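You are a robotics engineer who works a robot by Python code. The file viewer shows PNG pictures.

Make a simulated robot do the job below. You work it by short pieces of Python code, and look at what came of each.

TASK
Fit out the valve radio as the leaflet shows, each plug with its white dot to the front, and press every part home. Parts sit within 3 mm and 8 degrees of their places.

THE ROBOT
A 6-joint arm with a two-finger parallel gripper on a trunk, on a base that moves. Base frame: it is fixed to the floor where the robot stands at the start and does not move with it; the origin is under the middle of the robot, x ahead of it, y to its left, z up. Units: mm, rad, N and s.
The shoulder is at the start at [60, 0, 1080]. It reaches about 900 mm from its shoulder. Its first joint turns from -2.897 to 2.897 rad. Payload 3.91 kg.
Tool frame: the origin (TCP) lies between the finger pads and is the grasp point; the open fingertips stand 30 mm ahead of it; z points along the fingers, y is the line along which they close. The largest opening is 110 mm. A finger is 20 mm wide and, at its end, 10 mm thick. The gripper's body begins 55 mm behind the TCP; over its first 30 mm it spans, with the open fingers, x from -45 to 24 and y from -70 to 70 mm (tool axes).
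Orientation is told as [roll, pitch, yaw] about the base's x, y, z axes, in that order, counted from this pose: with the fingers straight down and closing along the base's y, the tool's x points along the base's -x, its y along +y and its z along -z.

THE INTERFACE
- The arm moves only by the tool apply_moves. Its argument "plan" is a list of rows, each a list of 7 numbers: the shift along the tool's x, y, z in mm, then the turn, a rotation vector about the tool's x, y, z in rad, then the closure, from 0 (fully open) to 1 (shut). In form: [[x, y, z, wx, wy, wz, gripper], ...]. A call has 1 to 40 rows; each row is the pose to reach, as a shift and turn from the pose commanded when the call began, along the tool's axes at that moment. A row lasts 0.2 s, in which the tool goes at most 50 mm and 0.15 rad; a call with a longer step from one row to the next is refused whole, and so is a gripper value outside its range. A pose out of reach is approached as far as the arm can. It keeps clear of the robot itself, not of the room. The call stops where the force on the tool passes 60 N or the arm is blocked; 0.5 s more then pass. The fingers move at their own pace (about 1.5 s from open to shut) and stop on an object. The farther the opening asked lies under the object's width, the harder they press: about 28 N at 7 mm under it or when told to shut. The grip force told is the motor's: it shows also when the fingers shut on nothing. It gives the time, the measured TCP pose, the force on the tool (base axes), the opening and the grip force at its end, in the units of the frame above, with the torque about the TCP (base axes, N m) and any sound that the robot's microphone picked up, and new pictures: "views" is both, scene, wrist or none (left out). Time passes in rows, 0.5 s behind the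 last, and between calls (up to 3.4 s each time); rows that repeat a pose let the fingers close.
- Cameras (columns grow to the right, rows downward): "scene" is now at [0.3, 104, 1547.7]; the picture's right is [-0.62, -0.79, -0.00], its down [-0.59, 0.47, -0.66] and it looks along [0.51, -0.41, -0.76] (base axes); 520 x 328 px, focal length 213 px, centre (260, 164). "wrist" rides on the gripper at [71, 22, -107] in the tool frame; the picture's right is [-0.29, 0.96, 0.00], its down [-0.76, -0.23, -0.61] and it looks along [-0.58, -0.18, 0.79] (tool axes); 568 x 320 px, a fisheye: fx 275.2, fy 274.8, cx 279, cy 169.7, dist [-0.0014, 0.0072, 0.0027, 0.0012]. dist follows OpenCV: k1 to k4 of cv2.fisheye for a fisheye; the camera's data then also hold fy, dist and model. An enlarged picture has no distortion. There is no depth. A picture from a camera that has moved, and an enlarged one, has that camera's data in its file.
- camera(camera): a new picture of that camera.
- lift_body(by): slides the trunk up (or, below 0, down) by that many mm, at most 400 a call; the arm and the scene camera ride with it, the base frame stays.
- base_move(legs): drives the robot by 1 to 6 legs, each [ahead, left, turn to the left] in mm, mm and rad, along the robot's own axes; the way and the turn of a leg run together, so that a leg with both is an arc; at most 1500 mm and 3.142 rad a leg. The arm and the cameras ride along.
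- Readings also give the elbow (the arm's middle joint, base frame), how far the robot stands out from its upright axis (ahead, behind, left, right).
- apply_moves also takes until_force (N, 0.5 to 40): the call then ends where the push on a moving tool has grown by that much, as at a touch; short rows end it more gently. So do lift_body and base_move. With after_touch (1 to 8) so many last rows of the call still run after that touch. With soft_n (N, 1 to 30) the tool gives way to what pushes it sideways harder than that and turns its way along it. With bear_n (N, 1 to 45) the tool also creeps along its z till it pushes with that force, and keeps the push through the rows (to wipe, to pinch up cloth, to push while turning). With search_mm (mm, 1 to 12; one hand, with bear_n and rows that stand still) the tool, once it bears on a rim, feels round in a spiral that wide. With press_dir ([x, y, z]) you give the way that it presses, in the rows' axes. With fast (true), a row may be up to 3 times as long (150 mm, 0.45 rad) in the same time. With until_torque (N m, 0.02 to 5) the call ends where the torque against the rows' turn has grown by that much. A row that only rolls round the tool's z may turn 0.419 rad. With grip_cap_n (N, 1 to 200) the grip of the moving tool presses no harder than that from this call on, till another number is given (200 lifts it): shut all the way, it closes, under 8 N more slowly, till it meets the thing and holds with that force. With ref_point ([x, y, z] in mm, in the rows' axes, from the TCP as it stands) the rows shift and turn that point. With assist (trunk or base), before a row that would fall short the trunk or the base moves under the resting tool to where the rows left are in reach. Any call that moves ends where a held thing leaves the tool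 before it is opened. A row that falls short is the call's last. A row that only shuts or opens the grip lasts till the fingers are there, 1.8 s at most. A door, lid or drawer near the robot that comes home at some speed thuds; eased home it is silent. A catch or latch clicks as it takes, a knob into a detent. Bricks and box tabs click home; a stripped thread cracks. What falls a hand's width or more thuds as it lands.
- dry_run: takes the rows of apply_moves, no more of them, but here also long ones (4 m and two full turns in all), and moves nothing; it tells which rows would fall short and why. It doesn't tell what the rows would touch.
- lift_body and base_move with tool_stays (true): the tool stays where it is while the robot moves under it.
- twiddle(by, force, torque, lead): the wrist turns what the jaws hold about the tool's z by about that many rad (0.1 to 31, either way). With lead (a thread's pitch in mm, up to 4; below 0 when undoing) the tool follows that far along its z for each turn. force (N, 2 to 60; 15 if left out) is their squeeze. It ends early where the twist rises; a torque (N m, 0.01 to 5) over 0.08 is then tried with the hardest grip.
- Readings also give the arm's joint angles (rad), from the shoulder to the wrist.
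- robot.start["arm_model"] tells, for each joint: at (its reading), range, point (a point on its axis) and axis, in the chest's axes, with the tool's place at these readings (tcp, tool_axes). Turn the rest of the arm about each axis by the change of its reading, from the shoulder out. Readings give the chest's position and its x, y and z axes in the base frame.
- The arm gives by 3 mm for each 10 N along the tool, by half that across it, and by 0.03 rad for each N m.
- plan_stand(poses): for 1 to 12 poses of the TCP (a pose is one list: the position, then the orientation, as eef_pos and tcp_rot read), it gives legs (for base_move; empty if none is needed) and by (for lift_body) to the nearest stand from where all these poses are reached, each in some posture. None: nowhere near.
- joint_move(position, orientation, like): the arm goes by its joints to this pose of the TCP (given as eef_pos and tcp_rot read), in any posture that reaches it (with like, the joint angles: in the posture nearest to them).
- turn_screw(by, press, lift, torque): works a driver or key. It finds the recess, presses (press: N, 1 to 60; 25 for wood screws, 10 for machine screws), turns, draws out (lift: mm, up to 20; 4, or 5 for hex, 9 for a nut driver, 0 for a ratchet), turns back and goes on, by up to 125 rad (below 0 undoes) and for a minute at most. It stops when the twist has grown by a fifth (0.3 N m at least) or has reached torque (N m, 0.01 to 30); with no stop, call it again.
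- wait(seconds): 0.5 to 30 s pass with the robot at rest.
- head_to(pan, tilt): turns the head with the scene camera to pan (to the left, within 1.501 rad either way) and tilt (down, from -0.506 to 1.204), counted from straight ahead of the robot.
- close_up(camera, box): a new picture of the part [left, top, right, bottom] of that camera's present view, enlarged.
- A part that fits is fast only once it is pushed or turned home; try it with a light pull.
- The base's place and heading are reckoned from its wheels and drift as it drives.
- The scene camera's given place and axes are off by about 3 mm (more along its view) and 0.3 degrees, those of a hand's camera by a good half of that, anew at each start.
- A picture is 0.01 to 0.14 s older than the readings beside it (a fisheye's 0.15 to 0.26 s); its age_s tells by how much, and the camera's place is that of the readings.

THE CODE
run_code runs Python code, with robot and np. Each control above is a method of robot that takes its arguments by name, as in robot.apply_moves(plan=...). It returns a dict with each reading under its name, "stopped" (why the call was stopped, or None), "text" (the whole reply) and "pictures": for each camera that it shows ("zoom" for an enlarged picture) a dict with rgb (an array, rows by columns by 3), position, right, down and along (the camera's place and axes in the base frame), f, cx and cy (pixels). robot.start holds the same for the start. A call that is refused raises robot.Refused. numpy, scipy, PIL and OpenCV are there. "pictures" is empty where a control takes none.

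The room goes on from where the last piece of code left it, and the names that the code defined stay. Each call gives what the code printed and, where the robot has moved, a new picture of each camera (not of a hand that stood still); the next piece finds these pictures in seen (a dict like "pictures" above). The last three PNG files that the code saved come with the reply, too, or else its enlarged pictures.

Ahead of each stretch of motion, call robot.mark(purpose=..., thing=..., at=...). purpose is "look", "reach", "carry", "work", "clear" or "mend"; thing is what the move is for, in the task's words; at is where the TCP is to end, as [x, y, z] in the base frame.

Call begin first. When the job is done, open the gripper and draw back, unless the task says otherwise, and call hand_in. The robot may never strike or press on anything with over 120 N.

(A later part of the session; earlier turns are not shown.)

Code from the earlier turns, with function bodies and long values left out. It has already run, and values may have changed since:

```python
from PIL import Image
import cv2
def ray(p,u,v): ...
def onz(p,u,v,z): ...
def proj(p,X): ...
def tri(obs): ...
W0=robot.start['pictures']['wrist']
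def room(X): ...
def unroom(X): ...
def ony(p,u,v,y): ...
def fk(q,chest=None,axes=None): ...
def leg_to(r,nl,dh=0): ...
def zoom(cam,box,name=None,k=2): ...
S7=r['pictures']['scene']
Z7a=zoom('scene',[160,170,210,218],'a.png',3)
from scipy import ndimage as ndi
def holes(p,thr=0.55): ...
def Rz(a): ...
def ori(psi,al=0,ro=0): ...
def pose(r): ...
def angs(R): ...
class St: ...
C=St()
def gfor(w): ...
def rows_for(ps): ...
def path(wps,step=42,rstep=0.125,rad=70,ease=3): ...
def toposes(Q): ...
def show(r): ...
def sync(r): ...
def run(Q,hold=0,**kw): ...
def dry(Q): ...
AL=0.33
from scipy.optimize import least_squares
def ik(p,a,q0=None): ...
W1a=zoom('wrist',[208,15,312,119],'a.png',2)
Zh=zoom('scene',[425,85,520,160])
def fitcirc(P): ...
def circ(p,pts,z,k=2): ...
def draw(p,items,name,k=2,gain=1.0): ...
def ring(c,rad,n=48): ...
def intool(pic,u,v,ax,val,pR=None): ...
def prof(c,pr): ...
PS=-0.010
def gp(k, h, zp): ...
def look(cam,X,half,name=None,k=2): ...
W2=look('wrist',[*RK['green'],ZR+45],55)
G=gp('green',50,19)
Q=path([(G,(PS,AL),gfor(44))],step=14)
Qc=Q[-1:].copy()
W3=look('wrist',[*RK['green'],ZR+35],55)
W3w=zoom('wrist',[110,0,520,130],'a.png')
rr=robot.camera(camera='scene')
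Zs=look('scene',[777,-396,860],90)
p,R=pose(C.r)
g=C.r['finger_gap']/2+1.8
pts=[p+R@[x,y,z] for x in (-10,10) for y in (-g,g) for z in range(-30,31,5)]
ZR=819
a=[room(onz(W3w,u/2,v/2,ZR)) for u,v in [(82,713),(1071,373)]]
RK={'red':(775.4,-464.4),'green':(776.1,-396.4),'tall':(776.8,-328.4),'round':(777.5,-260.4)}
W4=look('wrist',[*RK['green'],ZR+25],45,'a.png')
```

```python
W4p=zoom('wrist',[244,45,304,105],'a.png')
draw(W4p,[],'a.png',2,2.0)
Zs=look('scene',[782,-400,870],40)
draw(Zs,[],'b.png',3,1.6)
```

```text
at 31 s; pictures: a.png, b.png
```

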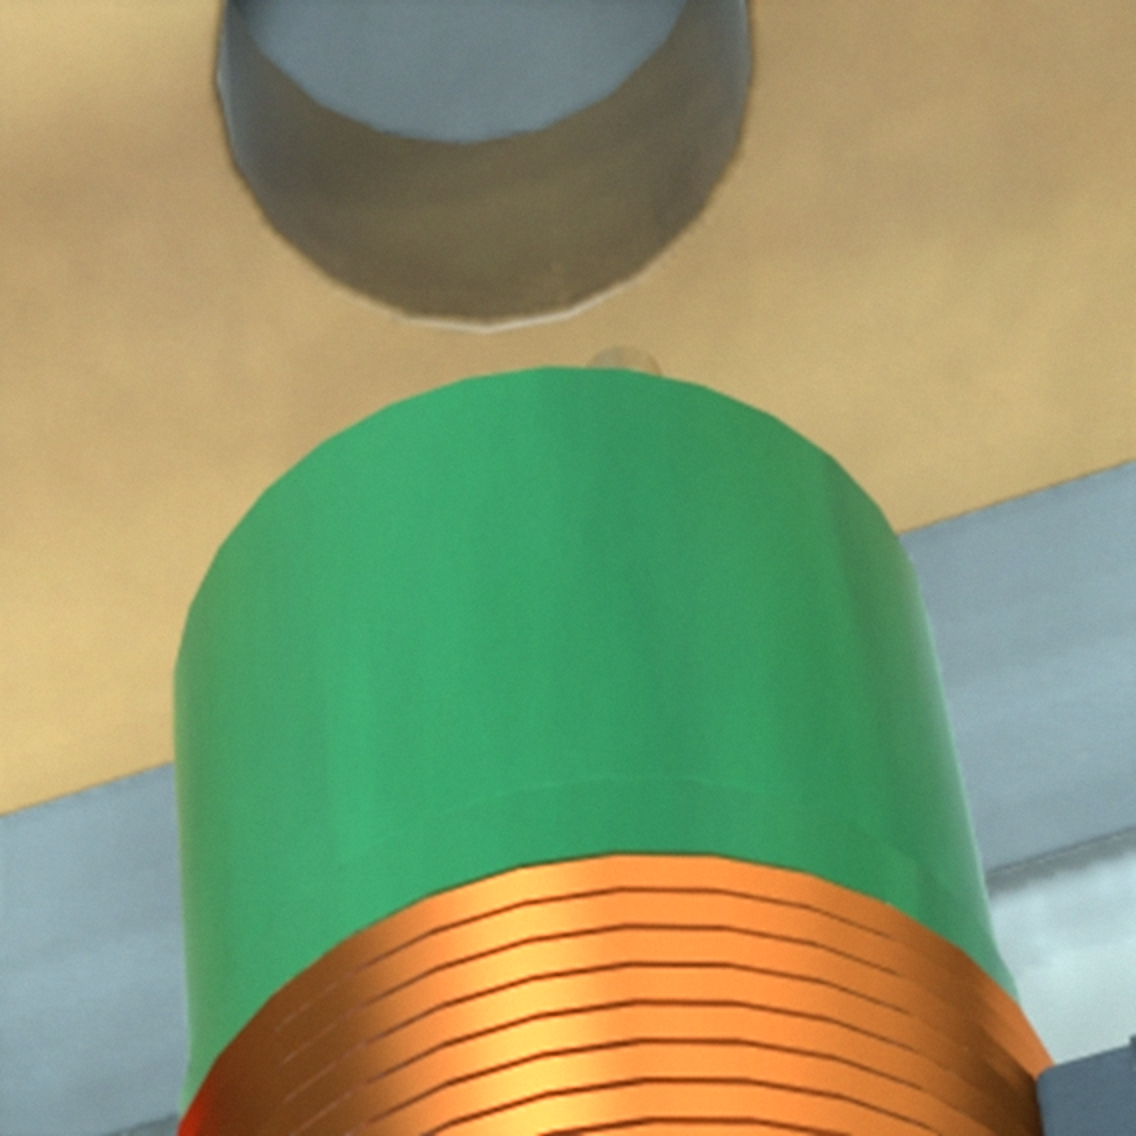

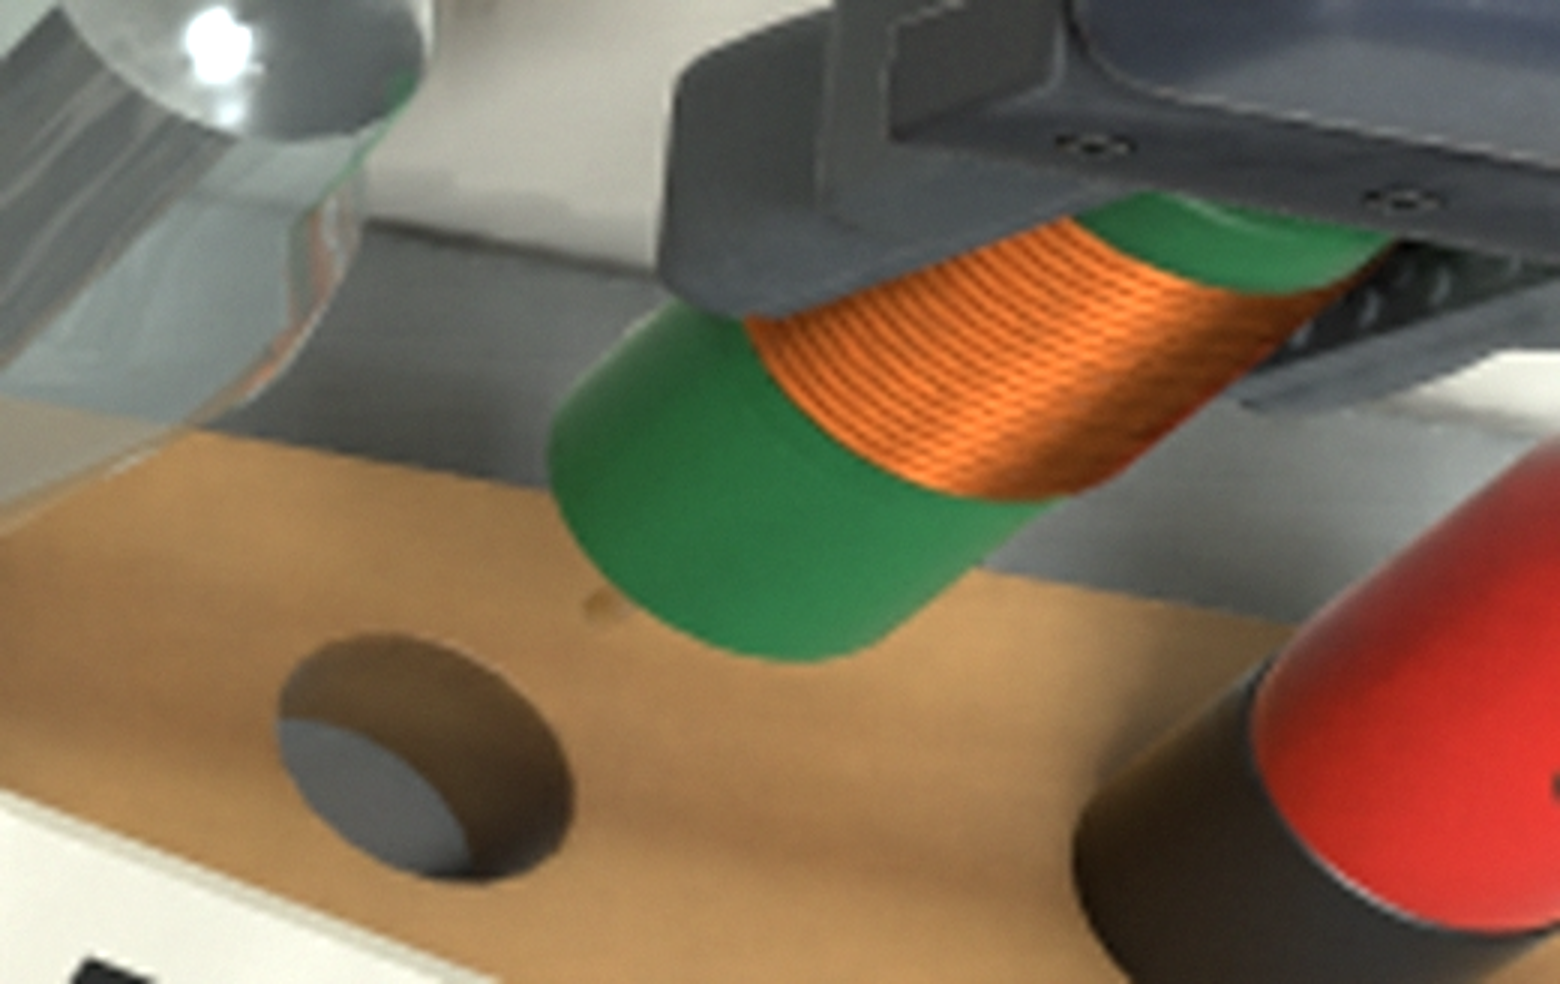

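```python
p,R=pose(C.r);print(room(p))
vs=[(174,670),(190,607),(222,546),(268,490),(325,444),(392,405),(468,379),(549,366),(628,369),(706,387),(777,419),(836,462),(881,513)]
for z in (863,864.6,866):
    c=circ(W4p,vs,z);print(z,c)
zb=864.6;c=circ(W4p,vs,zb)
print([round(float(np.degrees(np.arctan2(*(room(onz(W4p,u/2,v/2,zb))[:2]-c[:2])[::-1]))%360),1) for u,v in vs])
for L in (12,14,16):
    d=room(onz(W4p,621/2,346/2,zb-L))[:2]-c[:2];w=room(W4p['position'])[:2]-c[:2];d=d-1.5*w/np.linalg.norm(w)
    print(L,d,np.linalg.norm(d),np.degrees(np.arctan2(d[1],d[0])))
print('hole',circ(W4,[(437,452),(470,372),(565,327),(660,368),(690,445),(655,535),(565,574),(475,538)],819))
for z in (850,858): print('sock',circ(Z7a,[(472,240),(510,160),(605,119),(680,150),(701,205),(660,290),(570,324),(500,300)],z,3))
```

```text
[ 772.773 -396.282  925.3  ]
863 [ 774.514 -395.75    14.995    0.038]
864.6 [ 773.321 -395.499   14.824    0.038]
866 [ 772.277 -395.28    14.674    0.037]
[241.5, 230.4, 219.2, 207.8, 196.8, 185.6, 174.3, 162.9, 151.8, 140.2, 128.6, 117.1, 105.9]
12 [-4.863  5.494] 7.337155167183396 131.5109065245056
14 [-3.574  5.283] 6.378534051013415 124.08178661574857
16 [-2.286  5.072] 5.562994011347632 114.26279803768577
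hole [ 773.818 -394.986   12.238    0.079]
sock [535.852 461.979  21.325   0.272]
sock [532.852 457.776  21.098   0.269]
at 31 s; pictures: none, as the robot has not moved
```

```python
for nm,w in [('W2',W2),('W3',W3),('W4',W4)]:
    p,R=w['tool'];print(nm,room(w['position']),room(w['along']),room(w['right']),'|',R.T@(w['position']-p),R.T@w['along'],R.T@w['right'])
p,R=pose(robot.start);print(R.T@(W0['position']-p),R.T@W0['along'],R.T@W0['right'])
for nm,s in [('7',S7),('h',Zh),('s',Zs)]: print(room(s['position']),room(s['along']),room(s['right']))
print(C.r['text'])
```

```text
W2 [ 668.114 -371.502 1008.1  ] [ 0.807 -0.182 -0.562] [0.282 0.955 0.095] | [  69.991   22.322 -107.311] [-0.58  -0.18   0.794] [-0.292  0.956  0.003]
W3 [ 671.557 -373.503  959.3  ] [ 0.804 -0.189 -0.564] [0.291 0.952 0.095] | [  68.77    21.227 -107.695] [-0.581 -0.177  0.795] [-0.291  0.957 -0.   ]
W4 [ 670.101 -373.804 1003.   ] [ 0.804 -0.189 -0.564] [0.291 0.952 0.095] | [  72.282   20.832 -106.89 ] [-0.58  -0.176  0.795] [-0.291  0.957 -0.   ]
[  71.263   22.242 -106.829] [-0.583 -0.176  0.793] [-0.292  0.957 -0.002]
[ 255.172   68.754 1598.5  ] [ 0.488  0.102 -0.867] [ 0.205 -0.979 -0.   ]
[ 257.04    68.955 1598.4  ] [ 0.487  0.102 -0.868] [ 0.205 -0.979 -0.   ]
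[ 257.281   68.75  1598.5  ] [ 0.487  0.102 -0.868] [ 0.205 -0.979 -0.001]
time_s: 31.1
eef_pos: [453.9, -740.4, 925.3]
tcp_rot: [0.0, -0.33, -0.563]
ft_force: [0.4, 0.2, -0.2]
mean force: [0.24, -0.15, -0.48]
torque: [0.0, 0.03, 0.02]
finger_gap: 29.8
gripper_force: 27.9
joint angles: [0.656, 0.955, 0.0, 1.408, 0.382, 0.545, -0.941]
elbow: [316.9, -501.5, 1382.4]
joints allow a turn about the tool's z of: [3.84, -2.094]
trunk travel left (down, up): [-585.0, 5.0]
robot x, y, heading: [164.1, -215.7, -0.537]
stands out: [543.0, 296.0, 296.0, 362.0]
chest position: [165.3, -213.7, 1145.0]
chest axes: [[0.8572, -0.515, -0.0008], [0.515, 0.8572, 0.0004], [0.0005, -0.0007, 1.0]]
head pan, tilt: [0.201, 1.049]
at 31 s; pictures: none, as the robot has not moved
```

```python
print(ik([540,464,920],(np.radians(228),AL))[:2])
Q=path([([765,-396,1150],(PS,AL),1),([715,-290,1182],(0.7,AL),1),([650,70,1178],(2.85,AL),1)],step=45,rstep=0.138,rad=80)
dry(Q)
r=run(Q,hold=1)
Zs=look('scene',[645,70,1130],40)
draw(Zs,[],'b.png',3,1.3)
```

```text
(array([-1.146,  1.395,  0.   ,  0.463,  0.099,  1.598, -2.841]), np.float64(7.27056811584451e-29))
27 every row is in reach
t 37.6 tcp [ 653.9   69.6 1178.3] ang [2.841 0.334 0.001] F [-0.3 -0.2 -0.5] T [ 0.01 -0.01  0.02] gap 29.8 gf 27.9 stop None q [-0.339, 0.401, 0.0, 1.438, 0.197, 1.573, -2.525]
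  > joints allow a turn about the tool's z of: [5.411, -0.349]
at 38 s; pictures: scene, wrist, b.png
```

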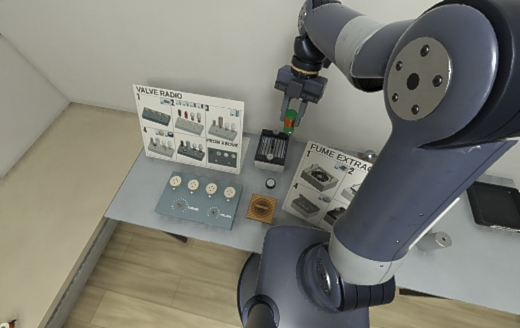

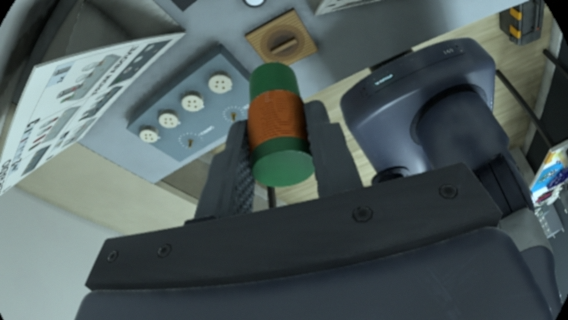

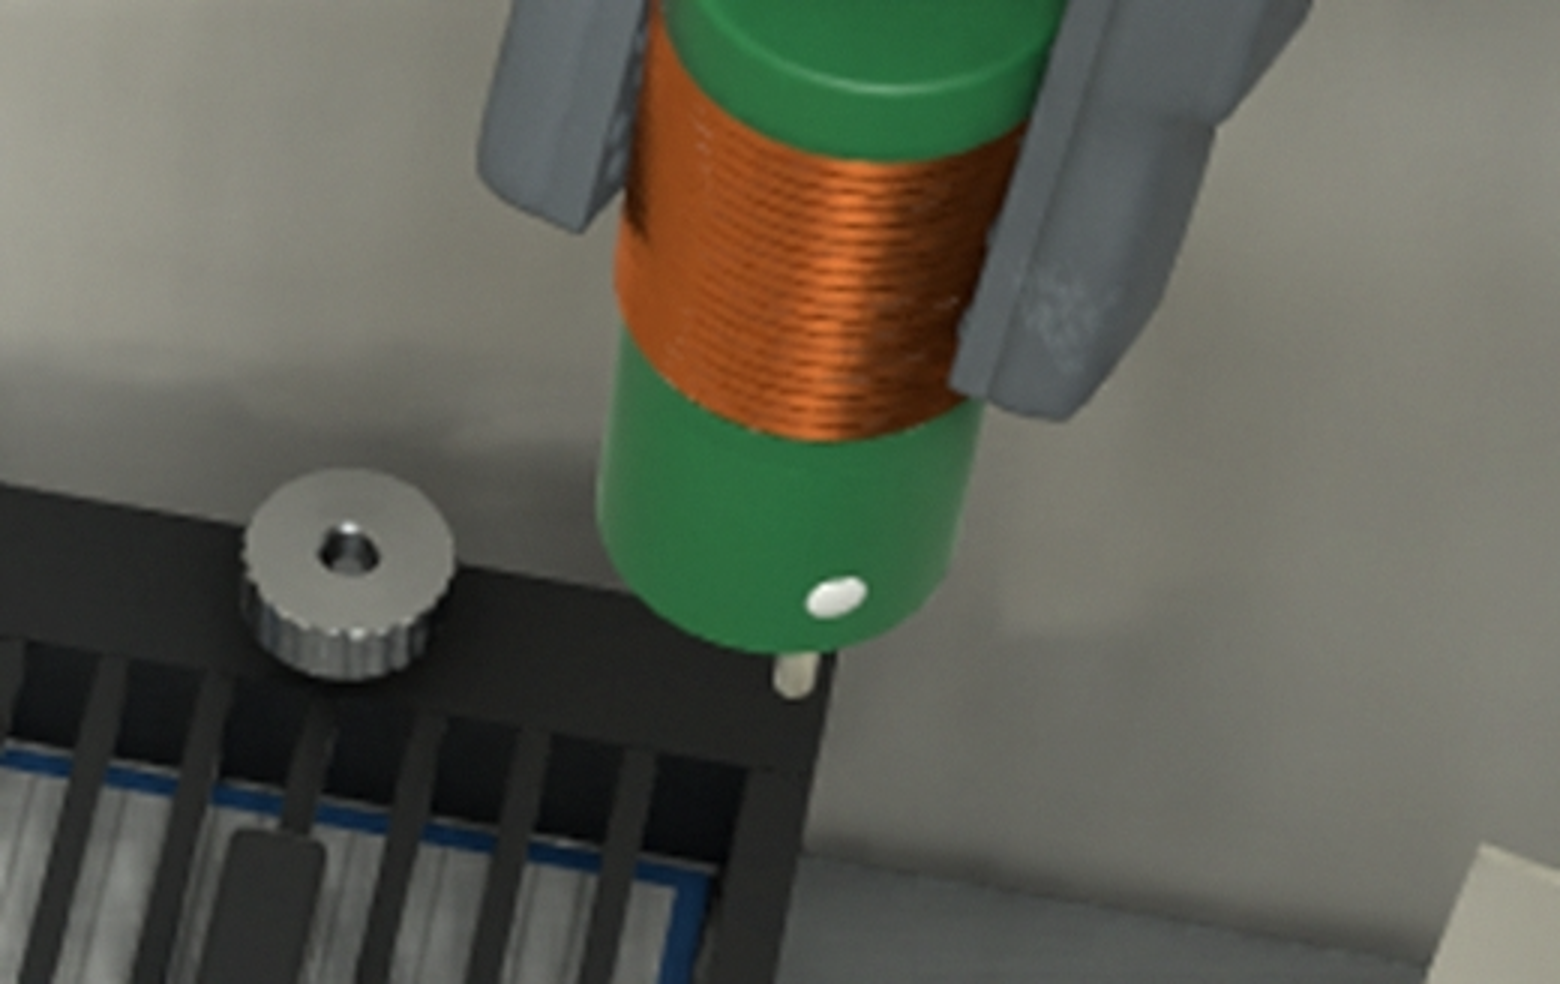

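```python
def pj(p,X): return np.array([proj(p,unroom(x)) for x in np.atleast_2d(X)])
def edges(p,U,N,w):
    im=ndi.gaussian_filter(p['rgb'].astype(float),(1,1,0));ts=np.arange(-w,w+.01,.25);out=[]
    for u,n in zip(U,N):
        tg=np.array([-n[1],n[0]]);acc=0
        for s in (-2,0,2):
            P=u+np.outer(ts,n)+s*tg-.5
            acc=acc+np.array([ndi.map_coordinates(im[...,c],[P[:,1],P[:,0]],order=1,mode='nearest') for c in range(3)])
        g=np.linalg.norm(ndi.gaussian_filter1d(acc/3,3,axis=1,order=1),axis=0)*4;i=int(np.argmax(g))
        out.append((*(u+ts[i]*n),g[i]*(0<i<len(ts)-1)))
    return np.array(out)
def outline(p,c,z,rad,span=80,side=0,full=False):
    w=room(p['position'])[:2]-c[:2];a0=np.arctan2(w[1],w[0]);am=np.arccos(min(.99,rad/np.linalg.norm(w)))
    an=a0+(np.radians(np.arange(0,360,6)) if full else np.linspace(-1,1,41)*min(np.radians(span),am))
    X=[[c[0]+rad*np.cos(a),c[1]+rad*np.sin(a),z] for a in an];T=[[-np.sin(a),np.cos(a),0] for a in an]
    if side:
        for sg in (-1,1):
            for h in np.linspace(1,side,10): X.append([c[0]+rad*np.cos(a0+sg*am),c[1]+rad*np.sin(a0+sg*am),z+h]);T.append([0,0,1])
    X=np.array(X);U=pj(p,X);V=pj(p,X+np.array(T)*.1)-U;V/=np.linalg.norm(V,axis=1)[:,None]
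    return U,np.c_[V[:,1],-V[:,0]]
def fit(p,c,z,rad,free='r',ws=(14,6,3),name=None,gain=1.3,**kw):
    x=np.array([c[0],c[1],rad if free=='r' else z],float)
    def mod(x): return outline(p,x[:2],x[2] if free=='z' else z,x[2] if free=='r' else rad,**kw)
    for w in ws:
        U,N=mod(x);E=edges(p,U,N,w);ok=E[:,2]>1.0
        s=least_squares(lambda x:((mod(x)[0]-E[:,:2])*N).sum(1)[ok],x,loss='cauchy',f_scale=w/6);x=s.x
    if name:
        k=2 if p['rgb'].shape[0]>400 else 3;h,w=p['rgb'].shape[:2]
        im=np.array(Image.fromarray(np.clip(p['rgb']*gain,0,255).astype(np.uint8)).resize((w*k,h*k),Image.BICUBIC))
        for u in mod(x)[0]*k-.5: cv2.circle(im,(int(u[0]*16),int(u[1]*16)),20,(255,255,0),-1,cv2.LINE_AA,4)
        Image.fromarray(im).save(name)
    return np.r_[x,np.median(np.abs(s.fun)),ok.sum()]
def oncyl(p,u,v,c,rad):
    o,d=ray(p,u,v);o=room(o)-[c[0],c[1],0];d=room(d)
    a=d[:2]@d[:2];b=o[:2]@d[:2];t=(-b-np.sqrt(max(0,b*b-a*(o[:2]@o[:2]-rad*rad))))/a;X=o+t*d
    return np.degrees(np.arctan2(X[1],X[0]))%360,X[2]
def blob(p,u,v,w=16):
    g=p['rgb'].astype(float).min(2);u,v=int(u),int(v);s=g[v-w:v+w,u-w:u+w];lo,hi=np.median(s),np.percentile(s,99)
    m=s>(lo+hi)/2;lab,n=ndi.label(m);m=lab==lab[w,w];c=ndi.center_of_mass(m);return u-w+c[1]+.5,v-w+c[0]+.5
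zb=1178.3-60.7
c0=circ(Zs,[(597,500),(640,600),(780,653),(890,625),(950,565)],zb,3);print(c0)
c=fit(Zs,c0,zb,14.85,side=16,ws=(6,3),name='a.png');print(c)
d=blob(Zs,836/3,597/3);print(d,[oncyl(Zs,*d,c,c[2]+e) for e in (0,.3,.5)])
print('pin',oncyl(Zs,795/3,675/3,c,9.7),oncyl(Zs,793/3,682/3,c,9.7))
```

```text
[653.449  69.996  15.019   0.153]
[653.141  69.968  14.888   0.174  61.   ]
(np.float64(278.5578034682081), np.float64(199.06069364161849)) [(np.float64(203.61811813683178), np.float64(1124.8149498632333)), (np.float64(203.10119680737267), np.float64(1125.2223621317487)), (np.float64(202.76888533327627), np.float64(1125.493072068216))]
pin (np.float64(204.21002960946274), np.float64(1107.9310048273169)) (np.float64(203.86200307865585), np.float64(1106.9952508084923))
at 38 s; pictures: a.png
```

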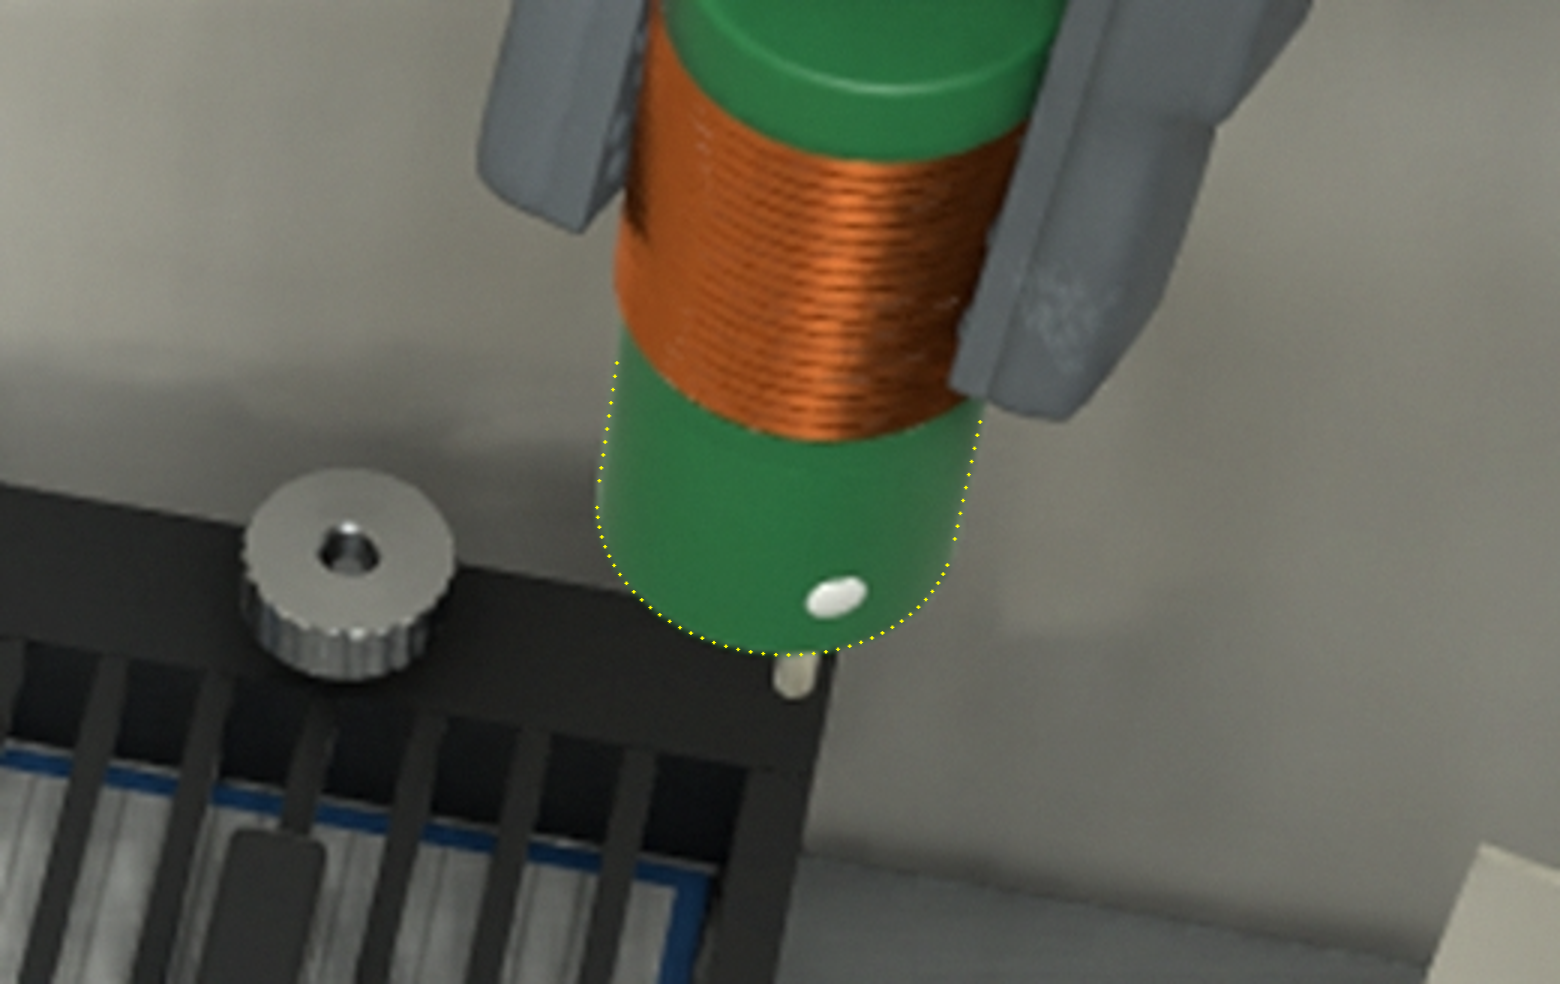

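```python
sync(C.r)
psi=C.a[0]-np.radians(203.1-179.4)
H=np.array([534,459,945.])
r=run(path([(H+[0,0,80],(psi,AL),1),(H,(psi,AL),1)],step=40,rad=60,ease=4),hold=3)
W5=look('wrist',[532,461,872],42,'a.png')
Zs=look('scene',[533,459,872],35,'b.png',3)
W5w=zoom('wrist',[200,0,520,160],'c.png')
```

```text
t 41.5 tcp [533.9 459.  945.5] ang [ 2.436  0.332 -0.001] F [-0.6 -0.6 -0.6] T [-0.03  0.01  0.04] gap 29.8 gf 28.3 stop None q [-1.075, 1.084, 0.0, 1.038, 0.393, 0.983, -1.571]
  > mean force: [0.15, 0.32, -0.88]
  > joints allow a turn about the tool's z of: [4.538, -1.396]
at 42 s; pictures: scene, wrist, a.png, b.png, c.png
```

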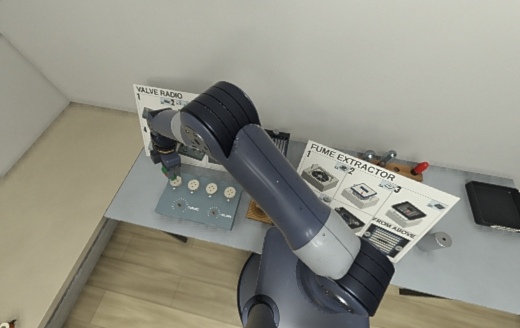

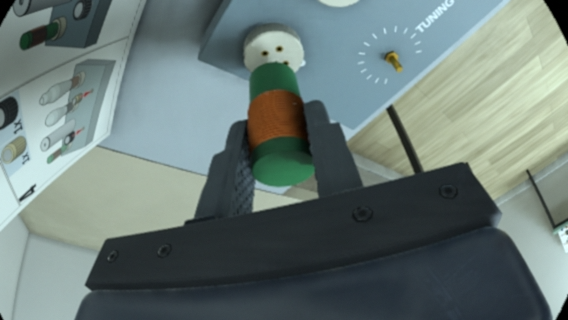

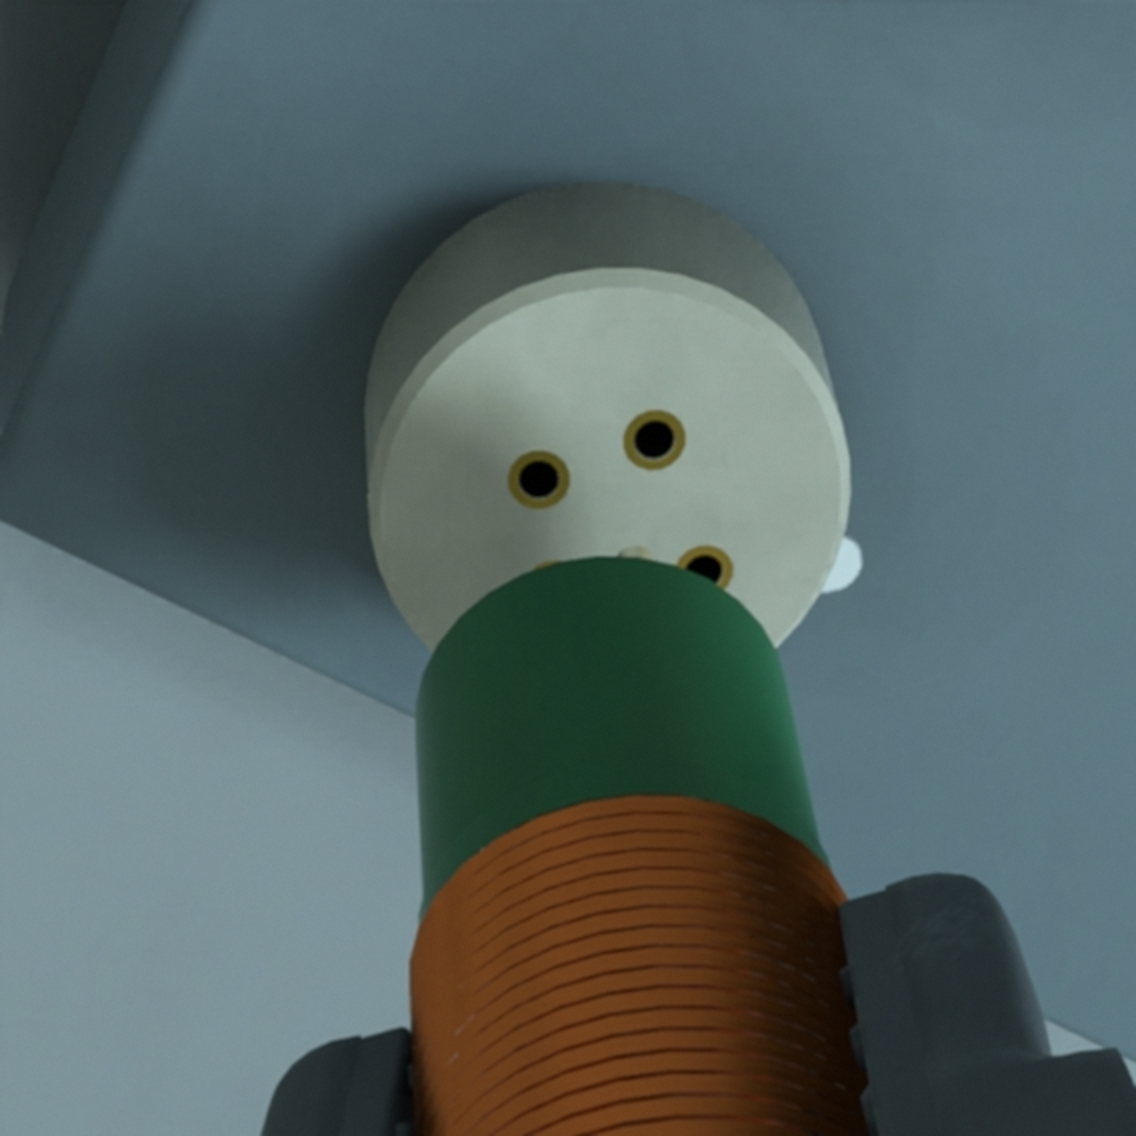

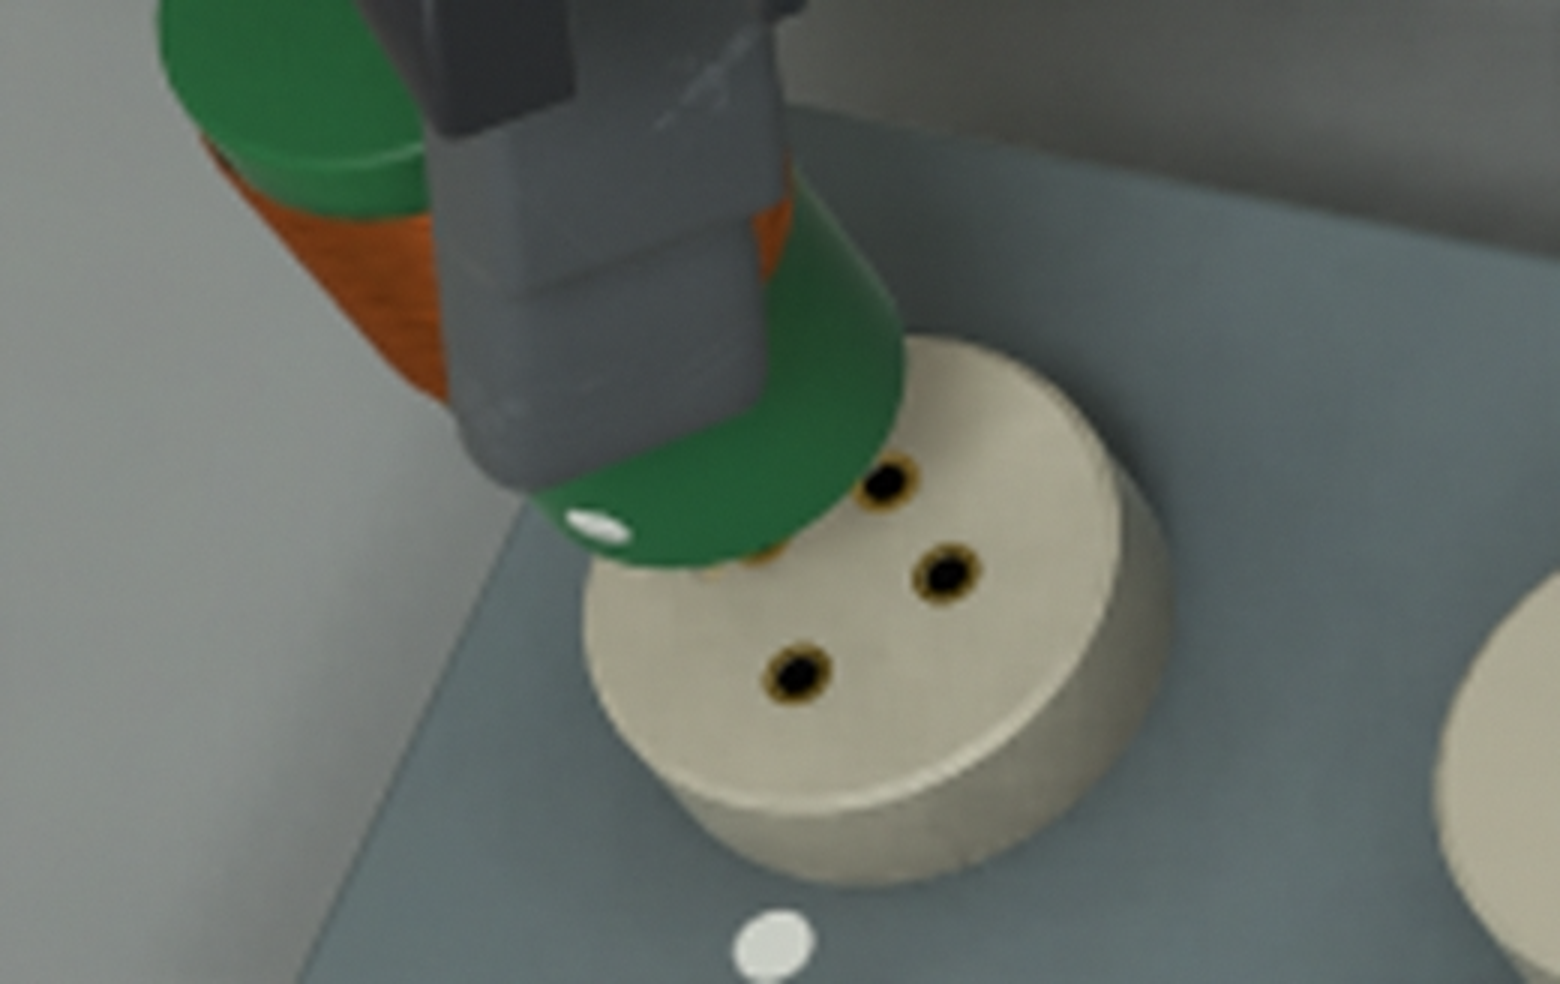

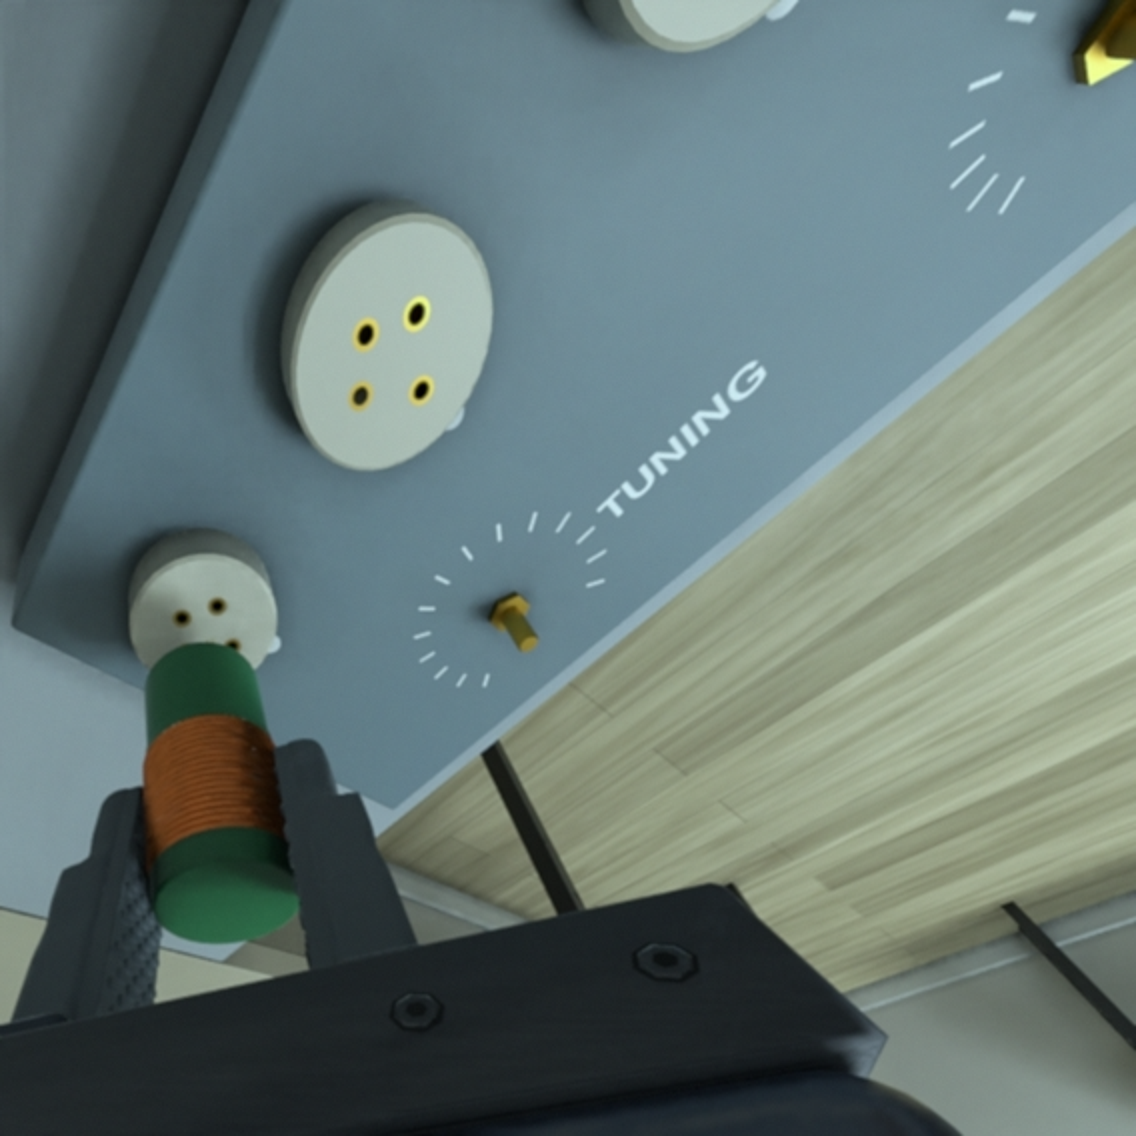

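```python
def dark(p,u,v,w=12):
    g=p['rgb'].astype(float)[...,0];u,v=int(u),int(v);s=g[v-w:v+w+1,u-w:u+w+1];lo=s[w-1:w+2,w-1:w+2].mean();hi=np.percentile(s,70)
    lab,n=ndi.label(s<(lo+hi)/2);m=ndi.binary_dilation(lab==lab[w,w]);c=ndi.center_of_mass(np.clip((hi*.8+lo*.2-s),0,(hi-lo)*.6)*m);return u-w+c[1]+.5,v-w+c[0]+.5
h1=[dark(W5,539/2,479/2,16),dark(W5,654/2,439/2,16)]
h2=[dark(W5w,u/2,v/2,8) for u,v in [(366,334),(417,314),(422,390),(360,396)]]
print('cam',room(W5['position']),room(W5w['position']),W5['tool'][1].T@(W5['position']-W5['tool'][0]))
for z in (853,856,859):
    a=np.array([room(onz(W5,*h,z)) for h in h1]);b=np.array([room(onz(W5w,*h,z)) for h in h2])
    s=circ(W5,[(381,500),(430,373),(610,286),(770,350),(838,480),(800,612),(410,612)],z)
    print(z,'sock',s,'holes',a[:,:2]-s[:2],'pitch',(a-b[:2])[:,:2],'\n  s2',b.mean(0),(b-b.mean(0))[:,:2].round(2).tolist())
zb=945.5-60.7
for z in (zb-1,zb,zb+1): print(z,fit(W5,circ(W5,[(416,710),(480,600),(610,556),(720,590),(775,650)],z),z,14.85,side=14,ws=(6,3)))
print('scene')
hs=[dark(Zs,u/3,v/3,12) for u,v in [(885,482),(947,574),(797,675)]]
for z in (853,856,859):
    a=np.array([room(onz(Zs,*h,z)) for h in hs]);print(z,a[:,:2]-np.array([[7.6,-.08],[1.0,-8],[-9.7,.1]]))
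print(zb,circ(Zs,[(540,505),(590,553),(680,569),(800,530),(870,462),(905,365)],zb,3))
```

```text
cam [ 598.48  377.11 1024.1 ] [ 598.48  377.11 1024.1 ] [  71.044   20.306 -107.654]
853 sock [527.365 460.187  20.511   0.194] holes [[ 7.59  -0.115]
 [ 0.828 -8.328]] pitch [[ 0.676 74.273]
 [ 0.685 74.264]] 
  s2 [526.471 385.87  853.   ] [[7.81, -0.07], [1.04, -8.27], [-10.02, 0.08], [1.18, 8.27]]
856 sock [528.612 458.731  20.151   0.191] holes [[ 7.457 -0.113]
 [ 0.813 -8.182]] pitch [[ 0.664 72.971]
 [ 0.673 72.962]] 
  s2 [527.734 385.716 856.   ] [[7.67, -0.07], [1.02, -8.13], [-9.85, 0.08], [1.16, 8.12]]
859 sock [529.859 457.274  19.791   0.187] holes [[ 7.324 -0.111]
 [ 0.799 -8.036]] pitch [[ 0.652 71.668]
 [ 0.661 71.66 ]] 
  s2 [528.996 385.562 859.   ] [[7.53, -0.07], [1.0, -7.98], [-9.67, 0.08], [1.14, 7.98]]
883.8 [531.069 460.663  14.995   0.069  61.   ]
884.8 [531.541 460.072  14.891   0.187  61.   ]
885.8 [532.023 459.477  14.783   0.188  61.   ]
scene
853 [[535.683 462.131]
 [535.051 460.952]
 [534.987 460.94 ]]
856 [[534.529 460.561]
 [533.926 459.419]
 [533.906 459.374]]
859 [[533.375 458.992]
 [532.801 457.886]
 [532.824 457.809]]
884.8 [534.713 460.694  14.726   0.112]
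at 42 s; pictures: none, as the robot has not moved
```

```python
ZS=858.2
def rel(d,da=(0,0,0),g=None,**kw): return path([(room(C.p)+d,C.a+da,C.g if g is None else g)],**kw)
r=run(rel([-1.8,-2.8,-11],step=5,ease=2),hold=3)
W6=look('wrist',[530,458,866],30,'a.png')
Zs=look('scene',[533,459,868],35,'b.png',3)
dz=W6['position'][2]-W5['position'][2]
b=fit(W6,[529.5,457.7],884.2+dz,14.95,side=14);print(dz,b)
s=fit(W6,[529.5,457.7],ZS-1,21,free='z',span=85,ws=(14,5,3),name='c.png');print(s)
```

```text
t 43.0 tcp [531.3 455.1 934.7] ang [2.428 0.329 0.   ] F [-0.3  0.2 -0.1] T [-0.02  0.03 -0.05] gap 29.8 gf 27.7 stop None q [-1.077, 1.091, 0.0, 1.063, 0.4, 0.951, -1.574]
  > mean force: [0.25, -0.07, -0.35]
  > joints allow a turn about the tool's z of: [4.538, -1.396]
-11.099999999999909 [528.359 455.942  14.967   0.123  61.   ]
[529.301 456.8   856.693   0.223  41.   ]
at 43 s; pictures: scene, wrist, a.png, b.png, c.png
```

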